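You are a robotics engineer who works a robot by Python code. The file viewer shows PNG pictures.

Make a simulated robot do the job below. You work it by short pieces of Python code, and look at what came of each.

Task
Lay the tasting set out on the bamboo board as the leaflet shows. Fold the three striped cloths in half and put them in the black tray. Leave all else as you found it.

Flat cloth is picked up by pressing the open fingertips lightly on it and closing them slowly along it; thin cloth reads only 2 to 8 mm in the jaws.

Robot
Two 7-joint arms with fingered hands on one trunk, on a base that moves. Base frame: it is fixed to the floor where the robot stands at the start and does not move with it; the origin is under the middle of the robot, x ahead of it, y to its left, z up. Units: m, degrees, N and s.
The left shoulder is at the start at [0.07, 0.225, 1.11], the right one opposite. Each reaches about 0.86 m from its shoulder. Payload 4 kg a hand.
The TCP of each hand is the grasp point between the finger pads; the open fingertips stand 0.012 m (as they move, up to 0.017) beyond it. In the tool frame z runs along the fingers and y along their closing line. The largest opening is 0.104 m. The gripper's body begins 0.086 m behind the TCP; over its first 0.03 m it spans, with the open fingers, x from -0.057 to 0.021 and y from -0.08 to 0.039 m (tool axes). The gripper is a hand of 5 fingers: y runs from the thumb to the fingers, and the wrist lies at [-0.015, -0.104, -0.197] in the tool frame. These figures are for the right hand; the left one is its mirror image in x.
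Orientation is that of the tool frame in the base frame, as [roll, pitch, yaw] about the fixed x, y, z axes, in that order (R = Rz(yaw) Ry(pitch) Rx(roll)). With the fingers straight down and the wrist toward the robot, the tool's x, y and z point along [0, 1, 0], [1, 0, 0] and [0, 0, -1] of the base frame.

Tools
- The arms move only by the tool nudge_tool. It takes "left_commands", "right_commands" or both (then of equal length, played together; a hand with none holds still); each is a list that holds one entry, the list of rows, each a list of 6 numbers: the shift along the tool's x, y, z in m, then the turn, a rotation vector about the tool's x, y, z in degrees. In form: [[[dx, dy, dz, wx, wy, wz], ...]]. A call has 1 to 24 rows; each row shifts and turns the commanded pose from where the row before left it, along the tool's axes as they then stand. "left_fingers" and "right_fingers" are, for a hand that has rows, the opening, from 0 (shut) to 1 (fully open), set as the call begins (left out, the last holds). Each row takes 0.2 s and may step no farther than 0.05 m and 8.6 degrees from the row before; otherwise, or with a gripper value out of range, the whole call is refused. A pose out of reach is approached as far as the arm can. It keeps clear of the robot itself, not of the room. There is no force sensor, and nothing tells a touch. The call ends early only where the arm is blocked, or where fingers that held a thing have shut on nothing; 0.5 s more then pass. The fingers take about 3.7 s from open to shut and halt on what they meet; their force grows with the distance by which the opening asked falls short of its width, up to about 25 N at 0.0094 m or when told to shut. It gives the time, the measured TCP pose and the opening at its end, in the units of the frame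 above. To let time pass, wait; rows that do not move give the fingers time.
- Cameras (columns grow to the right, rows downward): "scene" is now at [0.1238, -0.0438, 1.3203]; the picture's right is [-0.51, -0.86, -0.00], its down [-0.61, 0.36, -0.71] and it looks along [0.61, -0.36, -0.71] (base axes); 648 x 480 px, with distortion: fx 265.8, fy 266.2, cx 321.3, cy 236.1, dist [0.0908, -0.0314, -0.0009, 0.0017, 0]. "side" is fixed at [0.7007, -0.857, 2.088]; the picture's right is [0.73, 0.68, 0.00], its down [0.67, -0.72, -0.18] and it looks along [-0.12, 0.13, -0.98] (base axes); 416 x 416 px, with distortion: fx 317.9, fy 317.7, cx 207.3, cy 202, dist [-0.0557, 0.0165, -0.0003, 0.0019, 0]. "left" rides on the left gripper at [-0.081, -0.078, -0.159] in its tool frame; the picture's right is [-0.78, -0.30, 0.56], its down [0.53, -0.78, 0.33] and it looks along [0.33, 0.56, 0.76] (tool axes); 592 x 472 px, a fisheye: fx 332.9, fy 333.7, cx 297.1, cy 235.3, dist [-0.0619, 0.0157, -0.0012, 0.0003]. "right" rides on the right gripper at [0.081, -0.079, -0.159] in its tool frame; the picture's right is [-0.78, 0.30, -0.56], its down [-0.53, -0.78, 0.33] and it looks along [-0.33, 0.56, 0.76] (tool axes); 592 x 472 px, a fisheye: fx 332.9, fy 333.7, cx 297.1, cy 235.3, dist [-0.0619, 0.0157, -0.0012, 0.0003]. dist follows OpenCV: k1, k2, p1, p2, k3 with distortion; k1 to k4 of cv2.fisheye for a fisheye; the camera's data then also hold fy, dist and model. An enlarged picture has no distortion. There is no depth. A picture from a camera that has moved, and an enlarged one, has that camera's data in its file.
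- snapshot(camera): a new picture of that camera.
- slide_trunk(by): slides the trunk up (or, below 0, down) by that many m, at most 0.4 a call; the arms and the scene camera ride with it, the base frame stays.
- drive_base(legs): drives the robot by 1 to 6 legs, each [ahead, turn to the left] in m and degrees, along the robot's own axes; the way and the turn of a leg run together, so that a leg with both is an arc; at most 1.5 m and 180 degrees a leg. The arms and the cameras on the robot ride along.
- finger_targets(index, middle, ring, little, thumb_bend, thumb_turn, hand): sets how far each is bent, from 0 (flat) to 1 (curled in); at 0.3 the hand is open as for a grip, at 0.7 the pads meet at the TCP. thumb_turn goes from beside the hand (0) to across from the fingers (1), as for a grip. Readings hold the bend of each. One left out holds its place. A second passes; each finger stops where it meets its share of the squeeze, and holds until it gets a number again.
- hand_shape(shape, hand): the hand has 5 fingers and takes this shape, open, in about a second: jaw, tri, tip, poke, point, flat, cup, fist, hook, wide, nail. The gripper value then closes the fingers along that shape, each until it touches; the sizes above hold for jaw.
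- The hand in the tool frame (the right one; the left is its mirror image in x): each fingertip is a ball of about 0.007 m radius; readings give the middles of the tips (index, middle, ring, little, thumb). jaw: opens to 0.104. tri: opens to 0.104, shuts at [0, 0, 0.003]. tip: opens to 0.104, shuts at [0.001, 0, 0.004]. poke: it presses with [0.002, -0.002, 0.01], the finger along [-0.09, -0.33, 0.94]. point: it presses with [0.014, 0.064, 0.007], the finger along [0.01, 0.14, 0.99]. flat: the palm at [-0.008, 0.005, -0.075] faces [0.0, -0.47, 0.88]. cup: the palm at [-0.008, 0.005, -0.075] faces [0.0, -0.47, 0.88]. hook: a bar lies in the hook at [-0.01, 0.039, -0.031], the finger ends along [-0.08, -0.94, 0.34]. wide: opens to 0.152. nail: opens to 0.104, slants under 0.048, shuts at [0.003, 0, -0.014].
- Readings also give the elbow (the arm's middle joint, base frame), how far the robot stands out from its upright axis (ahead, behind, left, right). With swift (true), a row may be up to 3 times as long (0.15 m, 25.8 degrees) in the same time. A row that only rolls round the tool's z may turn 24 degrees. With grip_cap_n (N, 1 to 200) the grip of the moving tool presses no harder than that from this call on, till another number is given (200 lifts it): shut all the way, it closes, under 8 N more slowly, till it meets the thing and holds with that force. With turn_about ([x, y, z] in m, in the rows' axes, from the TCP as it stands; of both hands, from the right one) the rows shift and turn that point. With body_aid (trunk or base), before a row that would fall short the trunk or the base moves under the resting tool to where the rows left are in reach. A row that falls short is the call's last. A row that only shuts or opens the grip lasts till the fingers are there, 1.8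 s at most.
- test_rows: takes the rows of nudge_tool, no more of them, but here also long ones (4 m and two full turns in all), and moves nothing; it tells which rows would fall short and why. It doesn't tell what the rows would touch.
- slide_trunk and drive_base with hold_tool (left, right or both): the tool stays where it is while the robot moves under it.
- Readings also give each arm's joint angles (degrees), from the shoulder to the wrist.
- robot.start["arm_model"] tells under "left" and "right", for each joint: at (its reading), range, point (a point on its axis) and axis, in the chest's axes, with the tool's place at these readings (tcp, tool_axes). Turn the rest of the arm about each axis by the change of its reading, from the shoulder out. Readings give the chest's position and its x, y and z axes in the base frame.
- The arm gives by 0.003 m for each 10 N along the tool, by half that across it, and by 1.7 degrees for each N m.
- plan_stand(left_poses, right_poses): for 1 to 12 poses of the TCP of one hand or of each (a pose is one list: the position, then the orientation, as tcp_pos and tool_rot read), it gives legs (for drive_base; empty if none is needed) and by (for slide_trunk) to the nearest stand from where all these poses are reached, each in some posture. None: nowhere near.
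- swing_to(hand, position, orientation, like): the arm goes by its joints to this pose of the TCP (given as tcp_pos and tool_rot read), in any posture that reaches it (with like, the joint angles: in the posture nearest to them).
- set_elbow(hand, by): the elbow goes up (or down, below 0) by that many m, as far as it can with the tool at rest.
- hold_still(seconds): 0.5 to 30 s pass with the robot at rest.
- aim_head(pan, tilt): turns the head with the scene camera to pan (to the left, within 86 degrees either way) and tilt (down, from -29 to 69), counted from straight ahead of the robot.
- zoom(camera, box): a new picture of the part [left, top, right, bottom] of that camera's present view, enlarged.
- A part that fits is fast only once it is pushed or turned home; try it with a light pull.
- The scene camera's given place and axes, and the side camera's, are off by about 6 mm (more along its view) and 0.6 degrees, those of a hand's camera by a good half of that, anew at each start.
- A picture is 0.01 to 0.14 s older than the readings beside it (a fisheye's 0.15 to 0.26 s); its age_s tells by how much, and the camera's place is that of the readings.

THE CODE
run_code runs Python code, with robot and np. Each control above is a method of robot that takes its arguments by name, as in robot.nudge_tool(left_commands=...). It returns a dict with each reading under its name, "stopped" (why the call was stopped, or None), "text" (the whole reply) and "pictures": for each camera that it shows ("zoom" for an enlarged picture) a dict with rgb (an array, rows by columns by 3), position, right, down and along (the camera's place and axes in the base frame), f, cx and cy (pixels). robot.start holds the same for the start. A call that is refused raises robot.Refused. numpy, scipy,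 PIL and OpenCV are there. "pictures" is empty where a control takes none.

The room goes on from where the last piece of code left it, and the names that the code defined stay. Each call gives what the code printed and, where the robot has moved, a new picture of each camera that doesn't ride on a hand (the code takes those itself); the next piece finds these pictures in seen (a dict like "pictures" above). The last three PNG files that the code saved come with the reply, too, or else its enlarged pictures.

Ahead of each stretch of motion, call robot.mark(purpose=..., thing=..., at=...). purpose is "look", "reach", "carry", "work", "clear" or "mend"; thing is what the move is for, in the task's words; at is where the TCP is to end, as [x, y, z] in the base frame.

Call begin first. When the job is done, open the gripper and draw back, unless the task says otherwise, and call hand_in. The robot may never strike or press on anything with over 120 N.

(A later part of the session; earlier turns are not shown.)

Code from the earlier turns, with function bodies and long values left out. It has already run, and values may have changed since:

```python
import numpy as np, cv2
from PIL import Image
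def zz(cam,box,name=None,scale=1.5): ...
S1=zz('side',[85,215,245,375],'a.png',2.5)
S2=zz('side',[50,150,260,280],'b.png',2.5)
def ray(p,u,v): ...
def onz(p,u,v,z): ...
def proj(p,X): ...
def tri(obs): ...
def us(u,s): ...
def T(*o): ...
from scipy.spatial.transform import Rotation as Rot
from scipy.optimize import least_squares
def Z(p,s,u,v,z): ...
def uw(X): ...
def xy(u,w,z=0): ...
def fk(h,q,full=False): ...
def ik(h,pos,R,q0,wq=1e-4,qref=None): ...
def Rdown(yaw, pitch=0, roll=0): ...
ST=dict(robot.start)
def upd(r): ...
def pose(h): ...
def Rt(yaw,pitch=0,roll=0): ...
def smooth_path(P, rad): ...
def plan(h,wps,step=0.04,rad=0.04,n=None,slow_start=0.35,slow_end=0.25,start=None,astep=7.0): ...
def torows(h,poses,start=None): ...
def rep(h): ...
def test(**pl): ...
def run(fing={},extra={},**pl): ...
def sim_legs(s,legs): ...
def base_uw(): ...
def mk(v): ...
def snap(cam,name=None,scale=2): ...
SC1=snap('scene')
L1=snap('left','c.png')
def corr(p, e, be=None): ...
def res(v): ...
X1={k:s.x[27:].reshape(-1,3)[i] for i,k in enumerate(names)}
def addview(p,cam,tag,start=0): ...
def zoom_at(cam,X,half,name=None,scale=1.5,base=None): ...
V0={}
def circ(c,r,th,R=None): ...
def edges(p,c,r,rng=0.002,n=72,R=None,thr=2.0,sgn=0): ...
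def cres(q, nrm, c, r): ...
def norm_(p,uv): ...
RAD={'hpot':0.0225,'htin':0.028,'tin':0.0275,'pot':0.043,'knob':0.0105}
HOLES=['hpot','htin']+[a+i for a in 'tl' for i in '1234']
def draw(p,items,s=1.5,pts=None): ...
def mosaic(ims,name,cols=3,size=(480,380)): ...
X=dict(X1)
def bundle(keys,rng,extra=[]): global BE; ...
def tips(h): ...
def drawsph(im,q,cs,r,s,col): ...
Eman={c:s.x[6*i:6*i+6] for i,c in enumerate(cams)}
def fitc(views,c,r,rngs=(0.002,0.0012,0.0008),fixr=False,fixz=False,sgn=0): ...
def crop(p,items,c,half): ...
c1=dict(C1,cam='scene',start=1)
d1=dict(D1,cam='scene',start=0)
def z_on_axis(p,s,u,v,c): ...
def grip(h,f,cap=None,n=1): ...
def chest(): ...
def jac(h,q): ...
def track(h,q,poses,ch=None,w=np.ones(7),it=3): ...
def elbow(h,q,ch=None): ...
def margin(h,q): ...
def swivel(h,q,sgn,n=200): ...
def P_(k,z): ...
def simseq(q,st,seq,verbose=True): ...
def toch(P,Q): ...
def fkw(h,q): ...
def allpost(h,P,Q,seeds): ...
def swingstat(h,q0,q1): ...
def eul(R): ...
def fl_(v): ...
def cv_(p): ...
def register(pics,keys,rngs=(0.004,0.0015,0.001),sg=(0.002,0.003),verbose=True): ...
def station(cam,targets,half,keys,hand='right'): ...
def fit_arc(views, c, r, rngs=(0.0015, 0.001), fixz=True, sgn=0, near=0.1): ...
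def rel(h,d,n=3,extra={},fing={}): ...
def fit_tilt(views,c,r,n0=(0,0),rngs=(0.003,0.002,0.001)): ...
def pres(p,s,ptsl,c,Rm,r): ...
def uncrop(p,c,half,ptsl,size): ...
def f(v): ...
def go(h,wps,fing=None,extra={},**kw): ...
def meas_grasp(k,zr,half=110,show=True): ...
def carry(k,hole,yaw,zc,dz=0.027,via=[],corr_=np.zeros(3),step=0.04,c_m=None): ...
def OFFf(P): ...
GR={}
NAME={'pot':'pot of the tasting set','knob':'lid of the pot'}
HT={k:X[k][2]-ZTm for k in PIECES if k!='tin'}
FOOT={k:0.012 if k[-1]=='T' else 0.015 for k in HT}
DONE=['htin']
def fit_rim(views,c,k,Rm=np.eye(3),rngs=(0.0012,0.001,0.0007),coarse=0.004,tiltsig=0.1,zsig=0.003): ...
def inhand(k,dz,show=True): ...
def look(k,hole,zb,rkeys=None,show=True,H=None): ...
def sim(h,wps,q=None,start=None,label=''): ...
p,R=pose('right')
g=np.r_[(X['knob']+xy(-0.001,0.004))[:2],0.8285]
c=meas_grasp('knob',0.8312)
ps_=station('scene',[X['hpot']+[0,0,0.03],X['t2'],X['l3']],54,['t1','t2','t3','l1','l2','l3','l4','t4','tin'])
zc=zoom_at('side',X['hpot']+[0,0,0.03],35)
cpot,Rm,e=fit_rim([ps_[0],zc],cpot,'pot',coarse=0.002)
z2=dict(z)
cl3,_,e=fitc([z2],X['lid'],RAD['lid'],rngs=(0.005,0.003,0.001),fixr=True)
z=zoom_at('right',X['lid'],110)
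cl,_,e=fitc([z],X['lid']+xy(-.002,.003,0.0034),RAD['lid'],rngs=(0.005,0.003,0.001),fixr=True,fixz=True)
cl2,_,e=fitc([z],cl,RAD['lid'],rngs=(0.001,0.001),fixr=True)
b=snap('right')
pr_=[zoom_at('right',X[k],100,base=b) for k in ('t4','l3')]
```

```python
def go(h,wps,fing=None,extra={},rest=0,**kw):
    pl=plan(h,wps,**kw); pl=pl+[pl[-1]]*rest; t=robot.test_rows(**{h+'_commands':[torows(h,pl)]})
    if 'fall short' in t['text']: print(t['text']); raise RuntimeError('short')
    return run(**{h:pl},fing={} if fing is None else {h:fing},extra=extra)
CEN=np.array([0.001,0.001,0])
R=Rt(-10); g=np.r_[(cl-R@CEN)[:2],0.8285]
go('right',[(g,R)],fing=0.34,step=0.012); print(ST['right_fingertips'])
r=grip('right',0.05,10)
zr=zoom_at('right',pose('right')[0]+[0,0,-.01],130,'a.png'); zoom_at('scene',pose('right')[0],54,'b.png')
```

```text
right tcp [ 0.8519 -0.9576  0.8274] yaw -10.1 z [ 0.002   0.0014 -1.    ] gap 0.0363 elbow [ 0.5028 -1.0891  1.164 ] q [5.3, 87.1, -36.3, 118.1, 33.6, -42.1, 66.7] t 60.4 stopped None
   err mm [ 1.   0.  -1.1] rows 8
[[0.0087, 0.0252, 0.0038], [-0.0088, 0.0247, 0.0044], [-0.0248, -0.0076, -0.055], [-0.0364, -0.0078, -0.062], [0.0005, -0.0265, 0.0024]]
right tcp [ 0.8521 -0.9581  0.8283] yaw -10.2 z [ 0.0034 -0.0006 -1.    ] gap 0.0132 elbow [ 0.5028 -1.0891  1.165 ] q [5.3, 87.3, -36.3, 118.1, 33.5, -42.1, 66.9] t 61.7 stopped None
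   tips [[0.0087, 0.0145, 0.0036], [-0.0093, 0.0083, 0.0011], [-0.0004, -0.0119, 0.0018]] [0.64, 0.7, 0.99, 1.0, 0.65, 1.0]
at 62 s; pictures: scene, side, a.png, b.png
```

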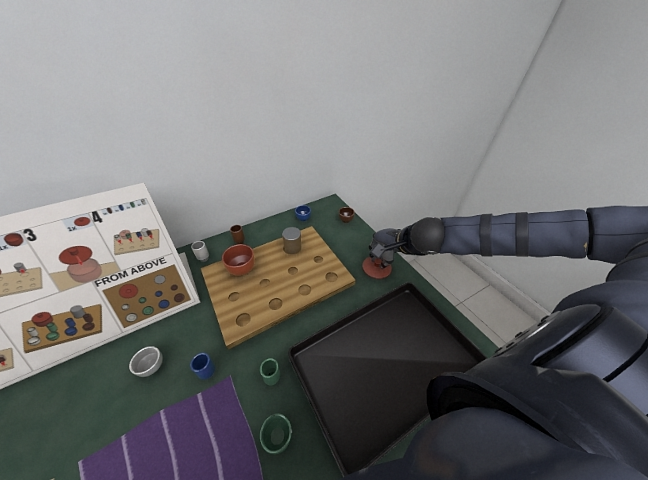

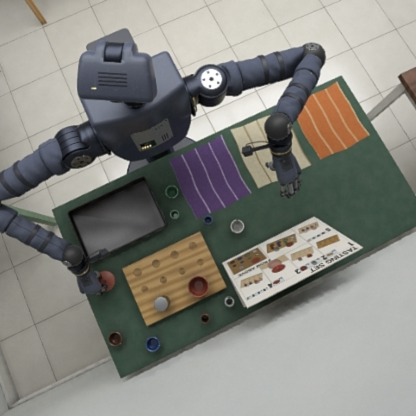

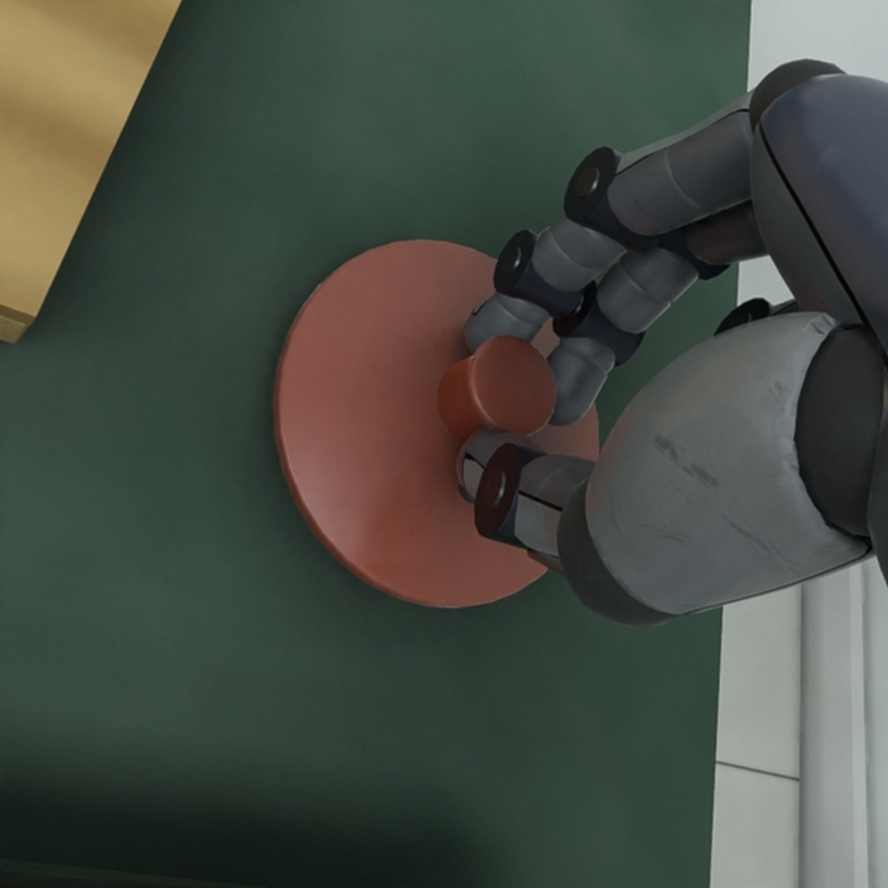

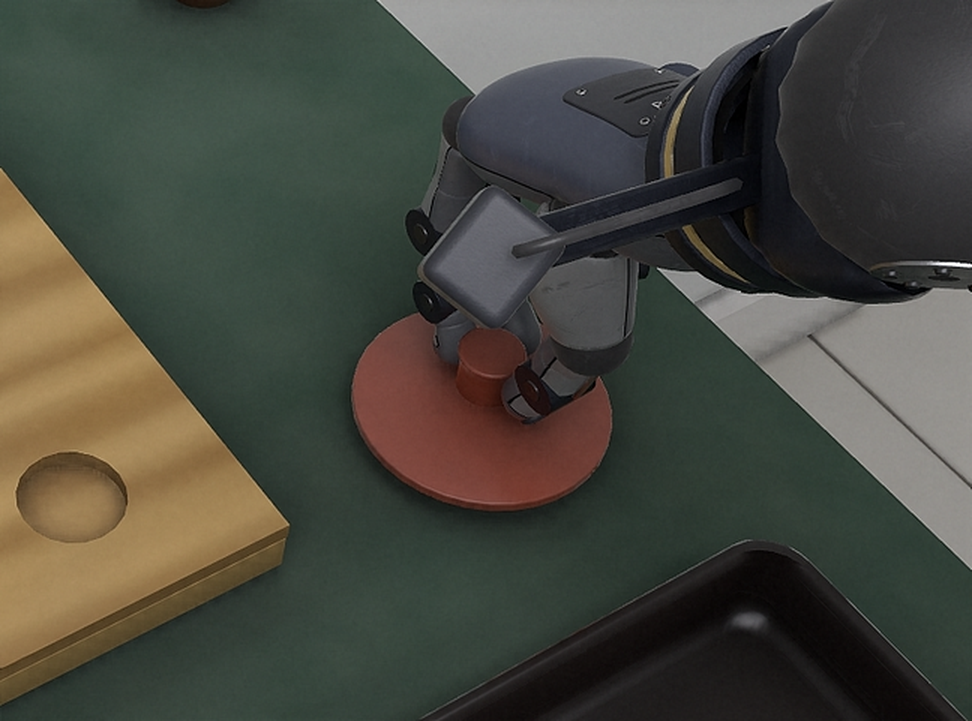

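```python
def lidfit(z,c0,Rm=np.eye(3),rngs=(0.004,0.002,0.001,0.0007)):
    circs=[(0.0402,0.0),(0.0102,0.0247),(0.0091,0.0085)]
    v=np.r_[c0,Rot.from_matrix(Rm).as_rotvec()[:2]]; views=z if isinstance(z,list) else [z]
    for i,rng in enumerate(rngs):
        Rm=Rot.from_rotvec([v[3],v[4],0]).as_matrix()
        obs=[(cv_(p),norm_(p,e),r,dz) for p in views for r,dz in (circs if i>0 else circs[:1]) for e in [edges(p,v[:3]+Rm[:,2]*dz,r,rng,R=Rm,n=90 if r>0.02 else 40)] if len(e)>8]
        def f(v):
            Rm=Rot.from_rotvec([v[3],v[4],0]).as_matrix(); out=[v[3:]/0.05,[(v[2]-c0[2])/0.002]]
            for q,nm,r,dz in obs:
                q2={a:Rm.T@q[a] for a in ('right','down','along')}; q2['position']=Rm.T@(q['position']-v[:3])
                out.append(cres(q2,nm,np.array([0,0,dz]),r)/0.0002)
            return np.concatenate(out)
        s=least_squares(f,v,loss='cauchy',x_scale=[.001]*3+[.02]*2); v=s.x
    Rm=Rot.from_rotvec([v[3],v[4],0]).as_matrix()
    return v[:3],Rm,np.median(abs(s.fun))*.2,[(v[:3]+Rm[:,2]*dz,r,Rm) for r,dz in circs]
def lid_inhand():
    p,R=pose('right'); z=zoom_at('right',p+[0,0,-.01],130); z['e']=Eman['right']
    c,Rm,e,its=lidfit(z,p+[0,0,-0.0218]); print('lid in hand',(R.T@(c-p)*1000).round(1),'tilt',np.degrees((R.T@Rm[:,2])[:2]).round(1),'%.2f'%e)
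    Image.fromarray(draw(z,its,1.5)).save('a.png'); return R.T@(c-p),R.T@Rm[:,2]
ih0=lid_inhand()
p,R=pose('right'); GR['knob']=(p,R)
robot.mark(purpose='carry',thing=NAME['knob'],at=fl_(X['pot']+xy(-.003,.002,0.031)))
go('right',[(np.r_[p[:2],0.875],None),(xy(0.87,-0.90,0.925),Rt(-8))],step=0.025,slow_start=0.25); print(ST['right_fingertips'])
ih=lid_inhand()
```

```text
lid in hand [ 0.1  3.7 21.5] tilt [1.2 0.4] 0.12
right tcp [ 0.8691 -0.8993  0.9245] yaw -8.2 z [-0.0047 -0.0081 -1.    ] gap 0.009 elbow [ 0.5176 -1.0856  1.143 ] q [16.9, 81.9, -27.0, 128.0, 47.3, -64.7, 56.7] t 63.7 stopped None
   err mm [-0.9  0.7 -0.5] rows 8
[[0.0104, 0.0142, 0.0037], [-0.0085, 0.0056, 0.0023], [-0.0252, -0.0038, -0.0656], [-0.0366, -0.0052, -0.0714], [0.0004, -0.0121, 0.0022]]
lid in hand [ 1.5  2.  19.7] tilt [2.1 1.4] 0.14
at 64 s; pictures: scene, side, a.png
```

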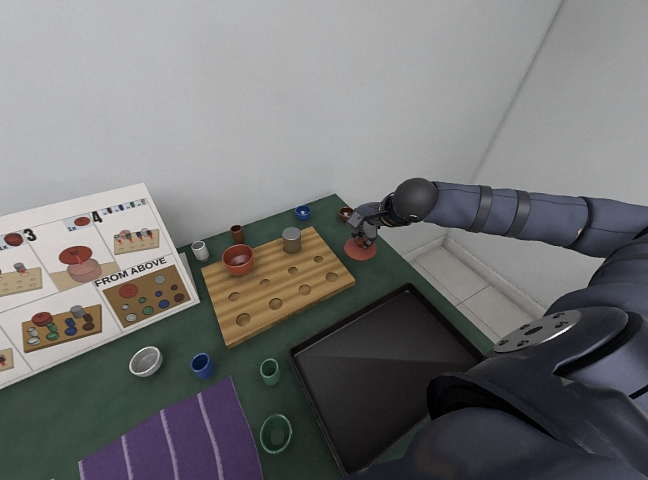

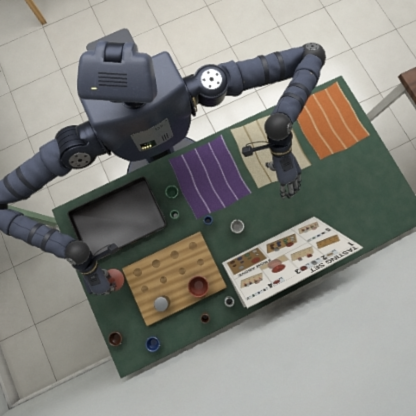

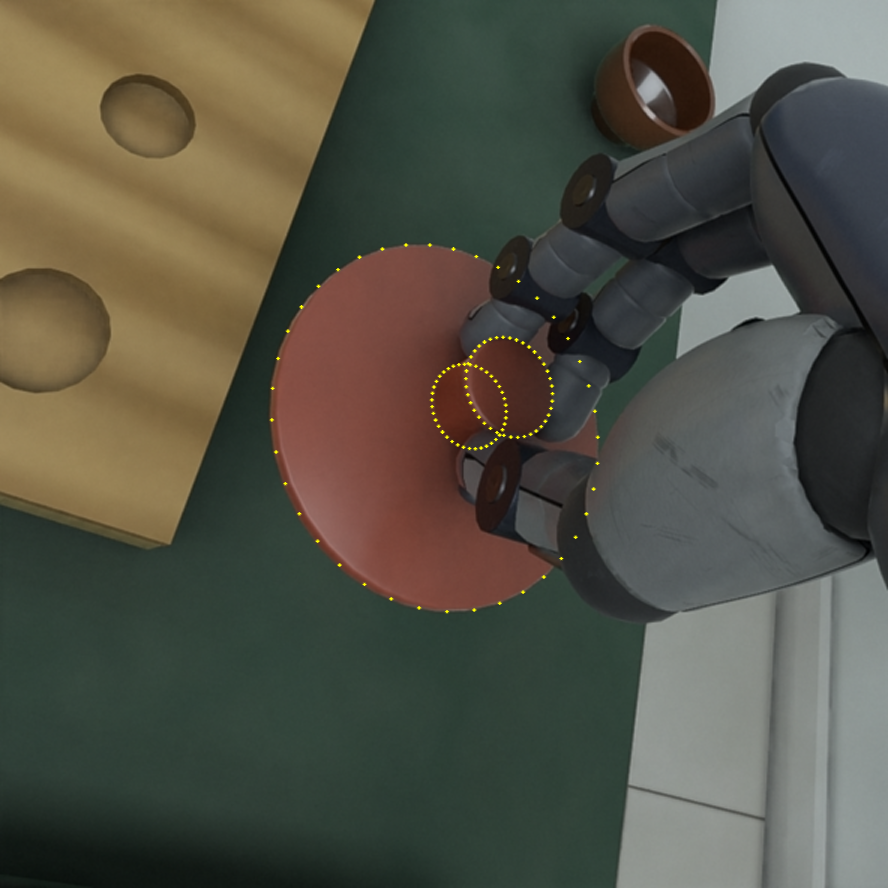

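```python
R=Rt(0); hov=np.r_[(xy(1.0323,-0.6296)-R@ih[0])[:2],0.906]
go('right',[(np.r_[hov[:2],0.925],R),(hov,None)],rad=0.02,step=0.04,slow_end=0.15,rest=1); print(ST['right_fingertips'])
def look_lid(dz):
    b=snap('right'); c0=X['pot']+[0,0,0.0026+dz]
    pr=[zoom_at('right',c0,130,base=b)]+[zoom_at('right',X[h],90,base=b) for h in ('t1','t2','t3')]; register(pr,['t1','t2','t3','l2'],rngs=(0.006,0.003,0.0015,0.001))
    ps=station('scene',[c0-[0,0,.02],X['t2'],X['l3']],54,['t1','t2','t3','l1','l2','l3','l4','t4','tin']); zc=zoom_at('side',c0,35)
    for nm,v in (('right',[pr[0]]),('scene',[ps[0]]),('side',[zc]),('all',[pr[0],ps[0],zc])):
        c,Rm,e,its=lidfit(v,c0); print(nm,(uw(c-c0)*1000).round(1),'tilt',np.degrees(uw(Rm[:,2])[:2]).round(1),'%.2f'%e)
    mosaic([np.clip(crop(p,its+[(X['pot'],RAD['pot'])],c0-[0,0,.01],0.055)*1.3,0,255).astype(np.uint8) for p in (pr[0],ps[0],zc)],'a.png',3,(600,600))
    return c,Rm,pr,ps,zc
ml=look_lid(0.0104)
```

```text
right tcp [ 1.0298 -0.6301  0.9071] yaw -0.1 z [ 0.      0.0035 -1.    ] gap 0.0108 elbow [ 0.7358 -0.8701  1.004 ] q [50.7, 21.9, -50.6, 95.2, 24.7, -87.0, 48.3] t 66.2 stopped None
   err mm [-0.5  1.   1.1] rows 12
[[0.009, 0.0143, 0.0035], [-0.0096, 0.0061, 0.0013], [-0.0252, -0.0038, -0.0656], [-0.0366, -0.0052, -0.0714], [0.0006, -0.0121, 0.0026]]
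reg right 11 med 0.04 mm [ 1.3 -6.1 -1.5] [-0.13  0.16 -0.17]
reg scene 16 med 0.01 mm [-0.8 -0.1 -0.1] [-0.    0.04 -0.04]
right [-0.8  2.   8.5] tilt [1.  0.5] 0.17
scene [-4.3  2.3  5.1] tilt [-0.3  0.3] 0.10
side [0.  1.7 1.2] tilt [ 3.8 -0.1] 0.16
all [0.  1.7 0.7] tilt [-1.2  0.5] 0.23
at 66 s; pictures: scene, side, a.png
```

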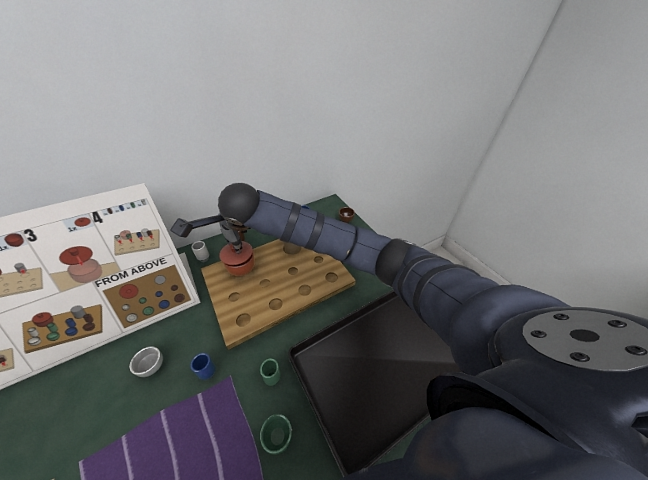

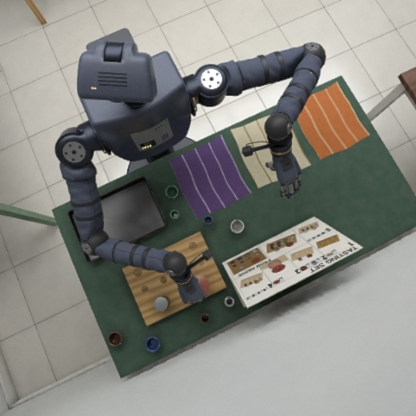

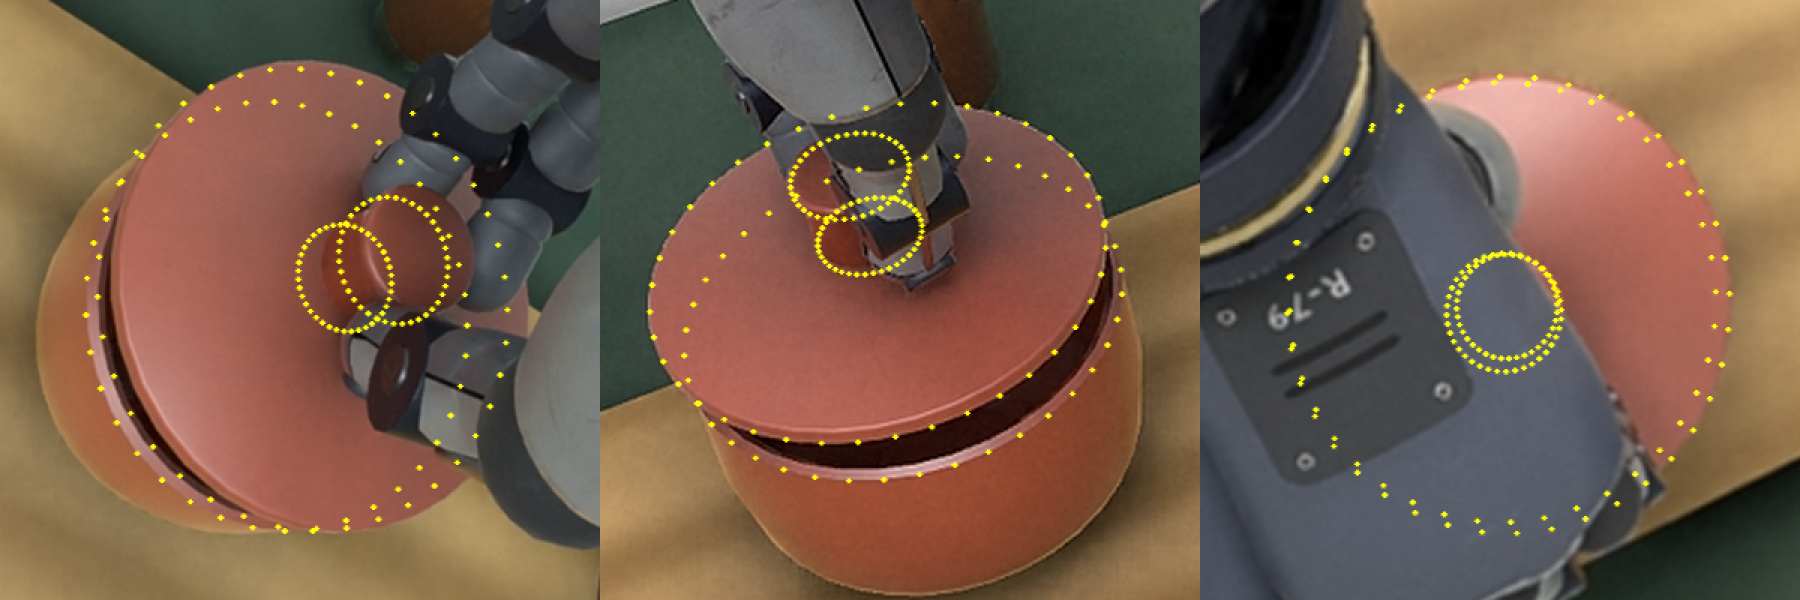

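```python
def rel(h,d,n=4,extra={},fing={},rest=0):
    p,R=pose(h); fr={1:[1],2:[.6,1],3:[.45,.82,1],4:[.3,.62,.88,1],5:[.28,.56,.78,.93,1]}[n]
    d=np.array(d); ps=[(p+np.r_[d[:2]*min(1,f*3),d[2]*f],R) for f in fr]; ps+=[ps[-1]]*rest
    return run(**{h:ps},extra=extra,fing=fing)
rel('right',xy(0.0003,-0.0018,-0.012),n=4,rest=1); print(ST['right_fingertips'])
ml=look_lid(0)
```

```text
right tcp [ 1.0302 -0.6318  0.8956] yaw -0.1 z [ 0.0018  0.0052 -1.    ] gap 0.0096 elbow [ 0.7331 -0.8743  1.002 ] q [50.2, 22.6, -51.8, 94.7, 24.6, -85.1, 49.1] t 67.7 stopped None
   err mm [0.1 0.1 0.5] rows 5
[[0.0082, 0.0126, 0.0041], [-0.0096, 0.0061, 0.0013], [-0.0252, -0.0038, -0.0656], [-0.0366, -0.0052, -0.0714], [-0.0002, -0.0129, 0.0035]]
reg right 11 med 0.05 mm [-2.  -4.1  2.9] [-0.03  0.14 -0.05]
reg scene 16 med 0.01 mm [-0.6 -0.1 -0.1] [ 0.    0.04 -0.03]
right [ 0.9 -0.9 -0.6] tilt [-0.4  0.1] 0.12
scene [-0.1 -0.4  0.9] tilt [0.3 0. ] 0.10
side [ 0.8 -0.5 -4.3] tilt [-10.   -2.3] 0.17
all [ 0.5 -0.6  0.2] tilt [ 0.2 -0.1] 0.13
at 68 s; pictures: scene, side, a.png
```

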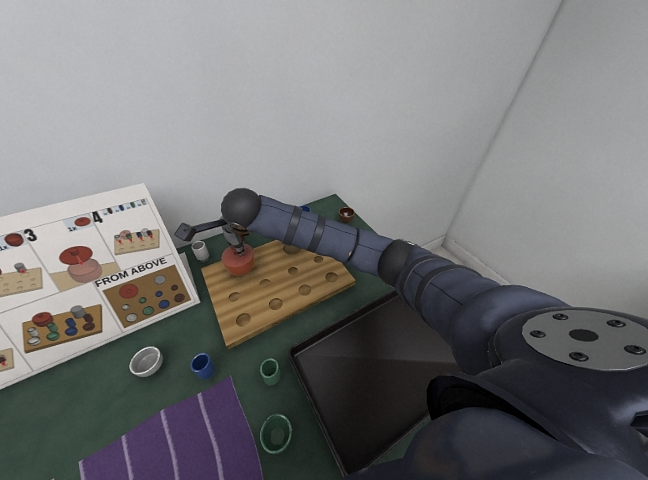

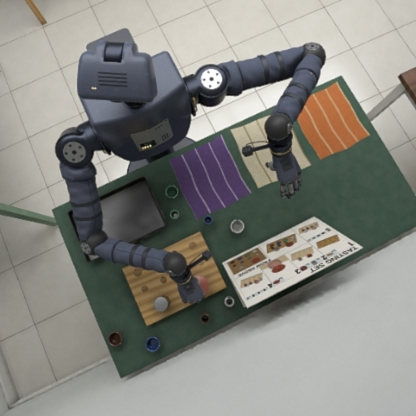

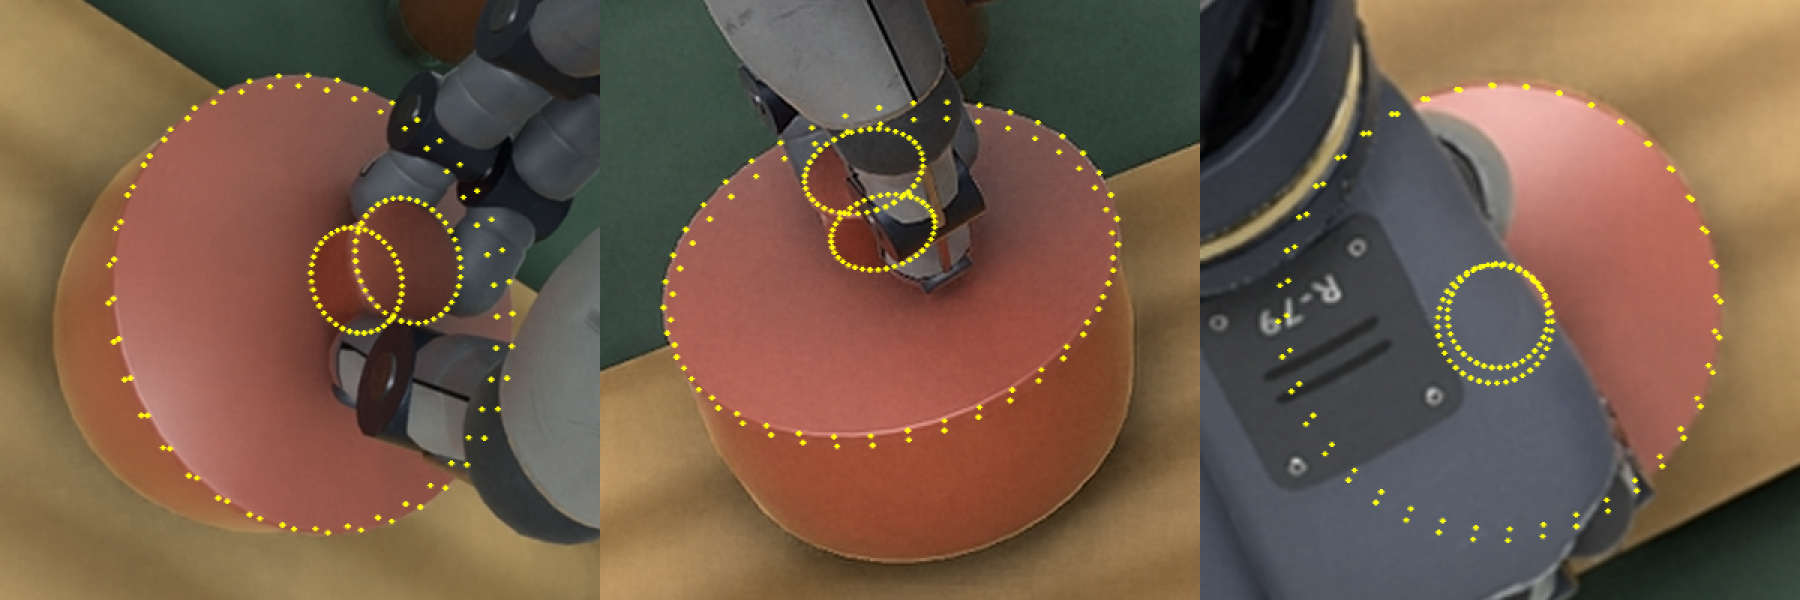

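```python
X['lid']=ml[0]
sc1=dict(SC1,cam='scene'); s1=dict(S1,cam='side'); s2=dict(S2,cam='side'); l1=dict(L1,cam='left')
print('top',*[uw(a) if i==0 else a for i,a in enumerate(tri([(cv_(sc1),145,183),(cv_(s2),us(980,2.5),us(974,2.5)),(cv_(c1),us(90,2),-180)][:2]))])
print('bottom',*[uw(a) if i==0 else a for i,a in enumerate(tri([(cv_(d1),us(62,2),us(664,2)),(cv_(s1),us(891,2.5),us(302,2.5)),(cv_(l1),us(1010,2),us(272,2))]))])
A_=np.array([np.r_[uw(X[k])[:2],1] for k in HOLES]); B_=np.array([uw(X1[k]-X[k]) for k in HOLES]); print(np.linalg.lstsq(A_,B_,rcond=None)[0])
def OFFf(P):
    a=uw(P); return xy(-0.003-0.004*(a[0]-1.0),0.003-0.007*(a[1]+0.75),0.0034)
CEN=np.array([-0.001,0.001,0])
p,R=pose('right')
g=np.r_[(X['whiteT']+OFFf(X['whiteT']))[:2],0.845]
q1=sim('right',[(np.r_[p[:2],0.925],None),(np.r_[g[:2],0.91],Rt(8)),(g,None)])
```

```text
top [ 1.1518 -0.5109  1.0598] [0.0014, 0.0014]
bottom [ 0.9993 -0.5097  0.8021] [0.0016, 0.0004, 0.0017]
[[-0.0075  0.0026  0.    ]
 [-0.0017 -0.0077  0.0001]
 [ 0.0064 -0.0048  0.0037]]
 err 0.0000 [ 60.   2. -55.  50.  27. -61.  34.] el [ 0.78 -0.76  1.04] margin j2 25 q2max 22
at 68 s; pictures: none, as the robot has not moved
```

```python
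def pick(k,yaw,ztcp,op,cl,zc,via=[],cap=10,prev=None,rel_op=None,lift=None,yaw_mid=None):
    p,R=pose('right')
    if prev:
        robot.mark(purpose='clear',thing=NAME[prev],at=fl_(np.r_[p[:2],zc])); grip('right',rel_op or op)
    Rg=Rt(yaw); g=np.r_[(X[k]+OFFf(X[k])-Rg@CEN)[:2],ztcp]
    robot.mark(purpose='reach',thing=NAME[k],at=fl_(g))
    go('right',[(np.r_[p[:2],lift or zc],None)]+via+[(np.r_[g[:2],zc],Rg),(g,None)],rad=0.03,step=0.045,slow_end=0.2,fing=op)
    return g
def close(k,cl,cap=10):
    grip('right',cl,cap); GR[k]=pose('right')
    return inhand(k,X[k][2]+0.0034-GR[k][0][2])
g=pick('whiteT',5,0.845,0.52,0.19,0.925,prev='knob',rel_op=0.40)
snap('right','a.png',1.5); zoom_at('side',X['whiteT']+[0,0,0.1],50,'c.png',2)
```

```text
right tcp [ 1.0302 -0.6318  0.8955] yaw 0.0 z [-0.      0.0052 -1.    ] gap 0.0405 elbow [ 0.7331 -0.8743  1.002 ] q [50.3, 22.6, -51.8, 94.7, 24.6, -85.1, 49.1] t 69.6 stopped None
   tips [[0.0083, 0.0284, 0.0044], [-0.0083, 0.0279, 0.0031], [-0.0006, -0.0289, 0.0026]] [0.53, 0.54, 0.95, 0.97, 0.54, 1.0]
right tcp [ 1.1361 -0.5509  0.8452] yaw 5.1 z [ 0.002  -0.0033 -1.    ] gap 0.0522 elbow [ 0.7783 -0.752   1.035 ] q [59.8, 1.1, -53.9, 50.7, 23.5, -63.1, 36.9] t 71.7 stopped None
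   err mm [-0.  -0.6  0.2] rows 8
at 72 s; pictures: scene, side, a.png, c.png
```

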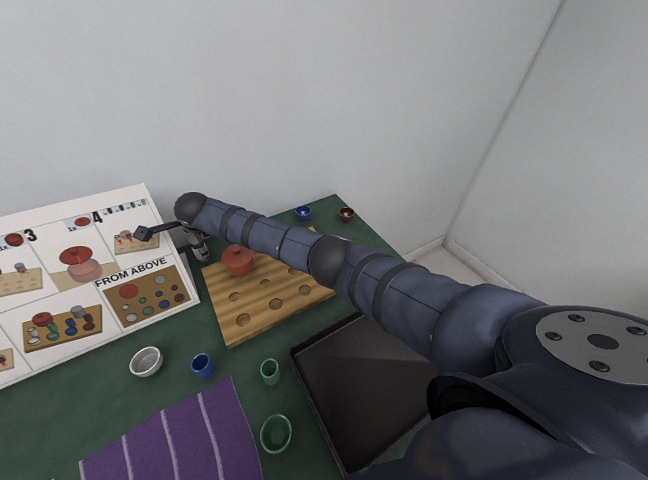

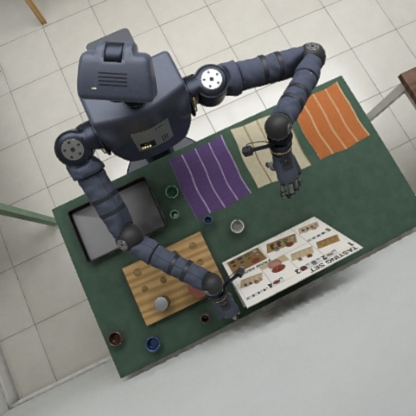

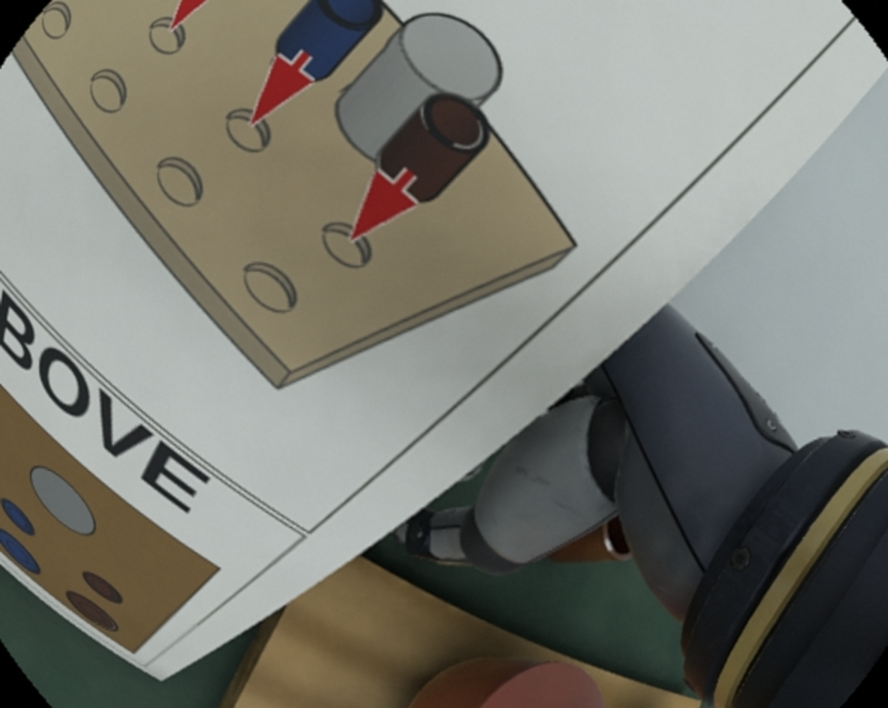

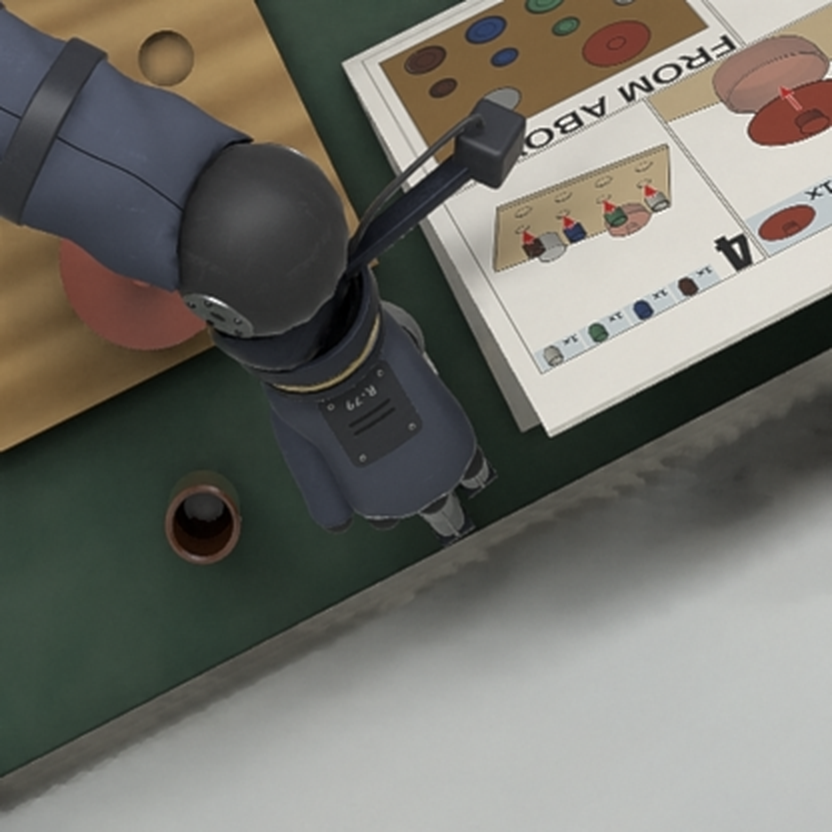

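```python
zs=zoom_at('scene',X['whiteT'],54); zl=zoom_at('left',X['whiteT'],60)
im0=crop(zs,[(X['whiteT'],RAD['whiteT'])],X['whiteT']-[0,0,.02],0.05)
grip('right',0.19,10); GR['whiteT']=pose('right')
zs=zoom_at('scene',X['whiteT'],54)
mosaic([im0,crop(zs,[(X['whiteT'],RAD['whiteT'])],X['whiteT']-[0,0,.02],0.05)],'a.png',2,(600,600))
```

```text
right tcp [ 1.1362 -0.5506  0.8448] yaw 5.1 z [ 0.002  -0.0033 -1.    ] gap 0.0291 elbow [ 0.7783 -0.752   1.035 ] q [59.8, 1.1, -54.0, 50.6, 23.4, -63.1, 36.9] t 73.0 stopped None
   tips [[0.0087, 0.0221, 0.0043], [-0.009, 0.0196, 0.0034], [-0.0006, -0.02, 0.0024]] [0.58, 0.61, 0.99, 0.99, 0.59, 1.0]
at 73 s; pictures: scene, side, a.png
```

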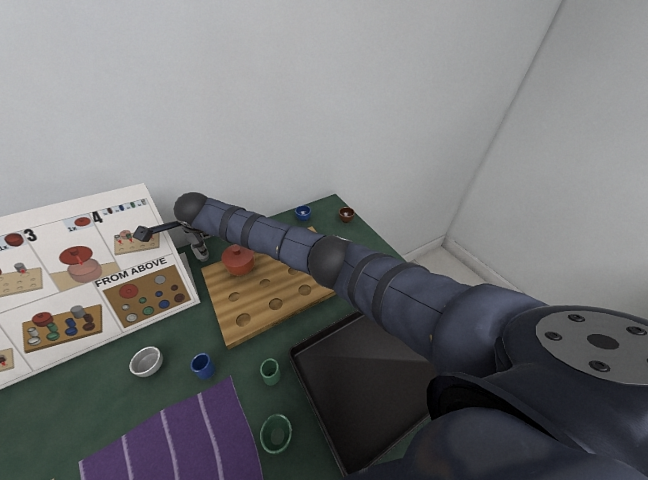

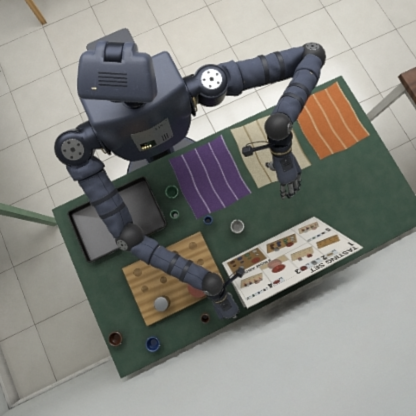

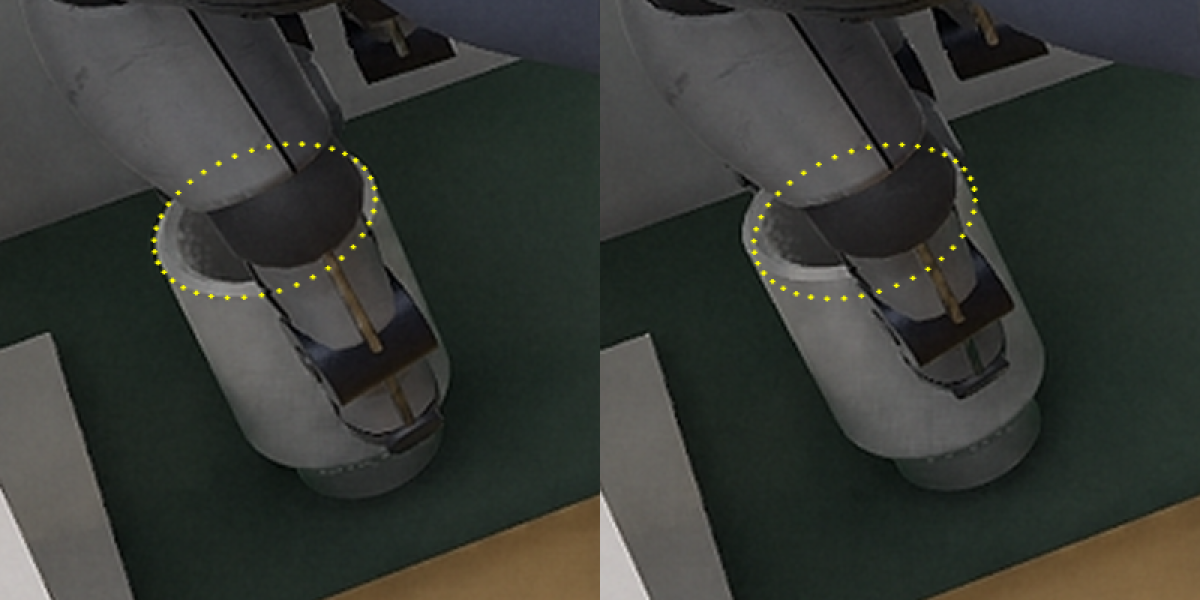

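```python
def place_hover(k,hole,yaw,zc,via=[],ih=None,tail=(0.004,0.0012,0.0,0.0),step=0.045,lift=None,R=None):
    p,R0=pose('right'); R=Rt(yaw) if R is None else R
    foot=np.array([0.0005,0.002,0]) if ih is None else ih[0]-HT[k]*ih[1]
    hov=np.r_[(X[hole]+OFFf(X[hole])-R@foot)[:2],GR[k][0][2]+0.022+0.005]
    robot.mark(purpose='carry',thing=NAME[k],at=fl_(hov-[0,0,0.011]))
    pl=plan('right',[(np.r_[p[:2],lift or zc],None)]+via+[(np.r_[hov[:2],zc],R),(hov+[0,0,0.011],None)],rad=0.03,step=step,slow_end=0.35,slow_start=0.3)
    pl+=[(hov+[0,0,t],R) for t in tail]
    t=robot.test_rows(right_commands=[torows('right',pl)])
    if 'fall short' in t['text']: print(t['text']); raise RuntimeError('short')
    run(right=pl); print('   tips',np.array(ST['right_fingertips'])[[0,1,4]].tolist())
place_hover('whiteT','t1',25,0.945,via=[(xy(1.04,-0.565,0.945),Rt(5))])
m=look('whiteT','t1',0.005)
```

```text
right tcp [ 0.9544 -0.5853  0.8719] yaw 25.0 z [ 0.0047  0.0022 -1.    ] gap 0.0273 elbow [ 0.703  -0.8934  0.98  ] q [43.6, 26.4, -54.2, 106.7, 31.3, -77.7, 33.9] t 76.2 stopped None
   err mm [-0.3 -0.3  0.1] rows 15
   tips [[0.0078, 0.0224, 0.0043], [-0.0089, 0.0191, 0.003], [0.0, -0.0207, 0.0036]]
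reg right 12 med 0.05 mm [-2.4 -1.5  1.9] [-0.16  0.15 -0.13]
['t2', 't3', 'l1', 'l2']
reg scene 13 med 0.01 mm [-0.6  0.1 -0.2] [ 0.01  0.04 -0.02]
right: top [-0.1 -1.1  0.7] tilt [2.6 0.8] bottom [-2.7 -2.   5.8] 0.08
scene: top [-0.3 -1.   0.7] tilt [2.4 0.7] bottom [-2.7 -1.7  5.8] 0.09
at 76 s; pictures: scene, side, a.png
```

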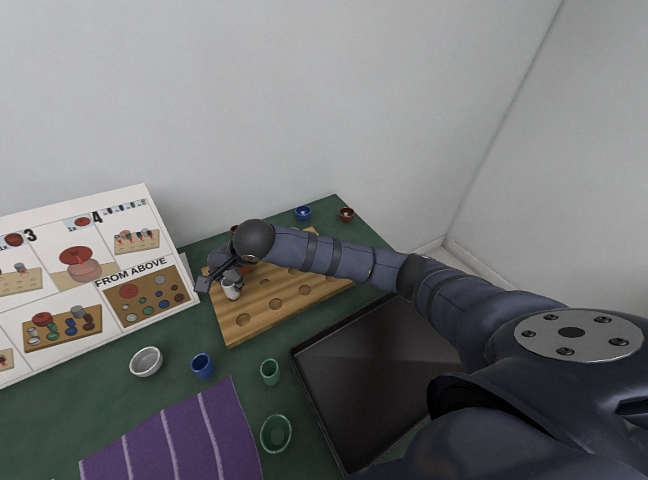

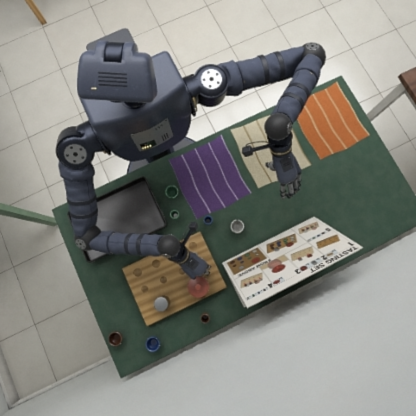

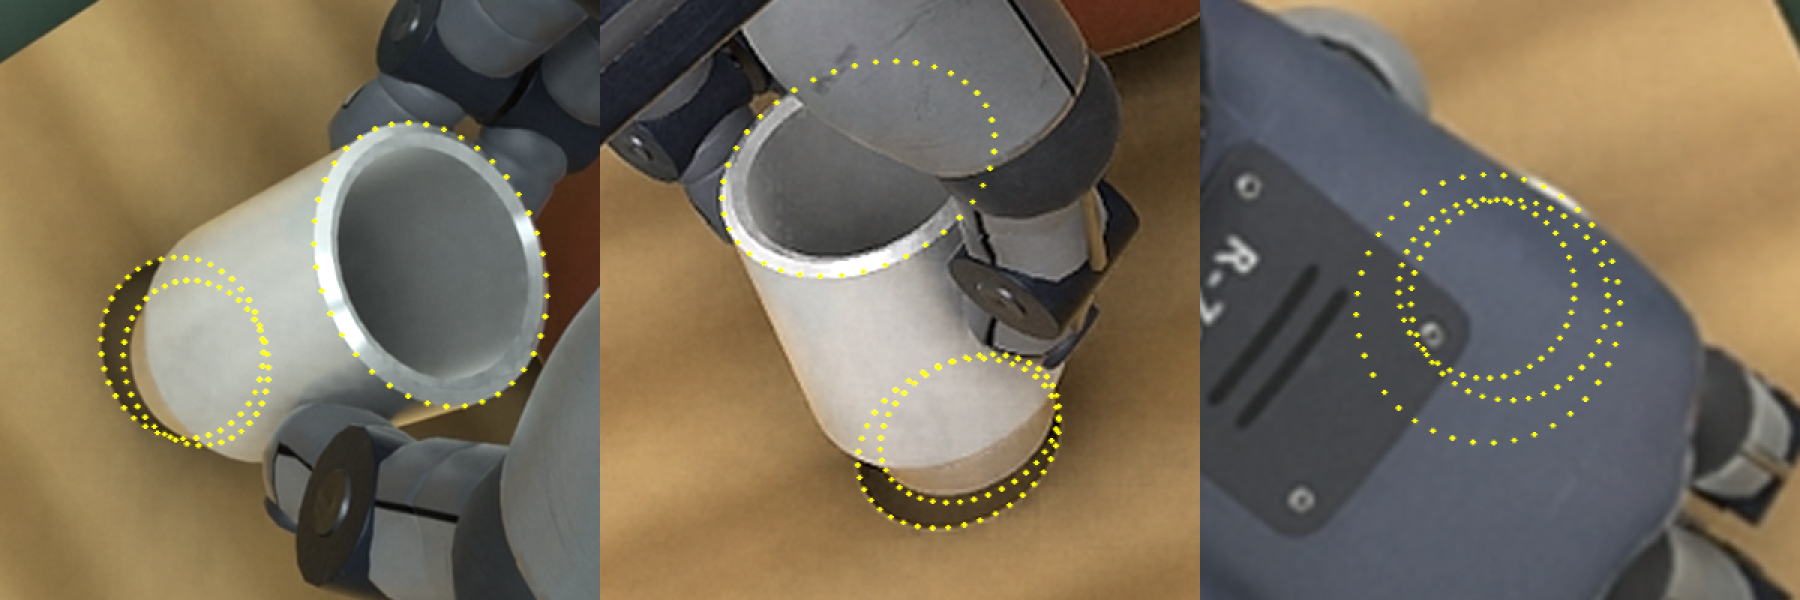

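```python
for k,vs in [('whiteT',[V0['whiteT'][0],V0['whiteT'][2]]),('brownT',[V0['brownT'][0],c1]),('blueT',[c1,V0['blueT'][2]]),('blueL',[V0['blueL'][0],c1])]:
    c0=np.r_[X[k][:2],0.7953]; out=[]
    for v_ in vs:
        try: cb,e=fit_arc([v_],c0,FOOT[k]); out.append(((uw(cb-c0)*1000).round(1).tolist(),round(e,2)))
        except Exception as ex: out.append(None)
    print(k,out)
def footfit(m,k,hole):
    c0=m['c']-(HT[k]-0.0012)*m['Rm'][:,2]; res=[]
    for nm,v_ in (('right',m['pr'][0]),('scene',m['ps'][0])):
        try:
            cb,e=fit_arc([v_],c0,FOOT[k],near=0.2); print('foot',nm,(uw(cb-X[hole])*1000).round(1),'%.2f'%e); res.append(cb)
        except Exception as ex: print('foot',nm,'none'); res.append(c0)
    mosaic([np.clip(crop(p,[(cb,FOOT[k]),(X[hole],RAD[hole])],cb,0.024)*1.4,0,255).astype(np.uint8) for p,cb in zip((m['pr'][0],m['ps'][0]),res)],'b.png',2,(500,500))
    return res
footfit(m,'whiteT','t1')
```

```text
whiteT [([0.4, 0.0, -0.0], np.float64(0.11)), ([0.5, 0.5, -0.0], np.float64(0.11))]
brownT [([0.1, -0.0, -0.0], np.float64(0.01)), ([-1.8, 0.8, -0.0], np.float64(0.16))]
blueT [([-1.4, -0.0, -0.0], np.float64(0.03)), ([-0.1, -0.2, 0.0], np.float64(0.1))]
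blueL [([-0.1, 0.1, -0.0], np.float64(0.13)), ([-2.4, 1.3, -0.0], np.float64(0.08))]
foot right [-1.8 -2.   7. ] 0.03
foot scene [-1.8 -1.8  7. ] 0.03
at 76 s; pictures: b.png
```

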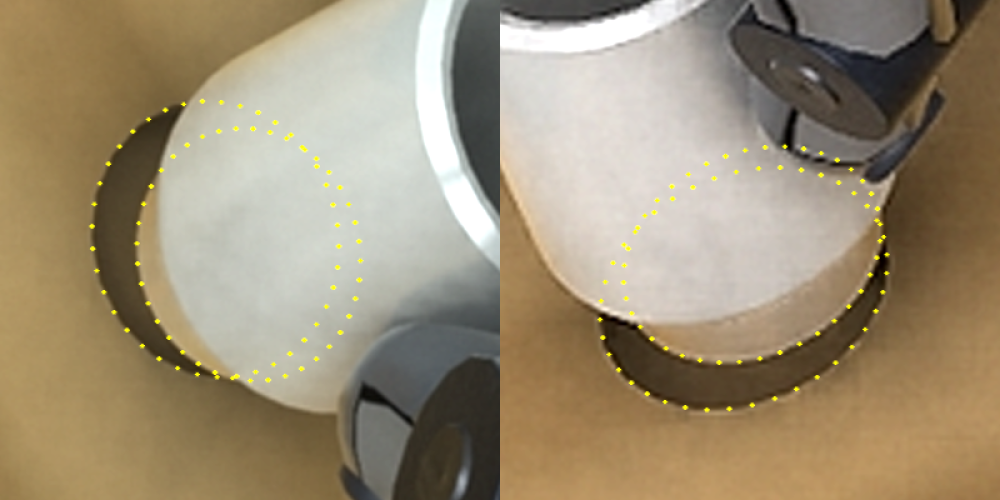

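```python
def seat(k,hole,m,foot_xy,extra_down=0.0004):
    p,R=pose('right'); n=m['Rm'][:,2]; ax=np.cross(n,[0,0,1.]); 
    rv=ax*0.9 if np.linalg.norm(ax)>np.radians(0.8) else ax*0
    piv=np.r_[foot_xy[:2],m['cb'][2]]+OFFf(X[hole]); d=np.r_[(X[hole]-foot_xy)[:2],0]; dz=-(m['cb'][2]-X[hole][2]+0.005+extra_down)
    ps=[]
    for f,h_ in [(0.2,0.8),(0.42,1),(0.7,1),(0.9,1),(1,1),(1,1)]:
        Rc=Rot.from_rotvec(rv*h_).as_matrix(); ps.append((piv+Rc@(p-piv)+d*h_+[0,0,dz*f],Rc@R))
    print('shift',(uw(d)*1000).round(1),'down',round(dz*1000,1),'turn',np.degrees(np.linalg.norm(rv)).round(1))
    run(right=ps)
seat('whiteT','t1',m,X['t1']+xy(-0.0022,-0.0019))
m=look('whiteT','t1',-0.006)
```

```text
shift [2.2 1.9 0. ] down -11.2 turn 2.4
right tcp [ 0.955  -0.5842  0.8608] yaw 25.0 z [ 0.0441  0.0129 -0.9989] gap 0.0273 elbow [ 0.6962 -0.8981  0.9759] q [42.3, 27.4, -55.8, 107.2, 28.4, -74.2, 35.3] t 77.6 stopped None
   err mm [ 0.2 -0.2  0.1] rows 6
reg right 7 med 0.05 mm [-3.  -1.3  2.2] [-0.12  0.17 -0.11]
['t2', 't3', 'l1']
reg scene 11 med 0.00 mm [-0.3 -0.4 -0.2] [-0.02  0.02 -0.02]
right: top [ 0.  -0.1  0.5] tilt [ 0.6 -0. ] bottom [-0.5 -0.1 -5.5] 0.08
scene: top [ 0.2 -0.1  0.5] tilt [-0.6  0.6] bottom [ 0.7 -0.7 -5.5] 0.10
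at 78 s; pictures: scene, side, a.png
```

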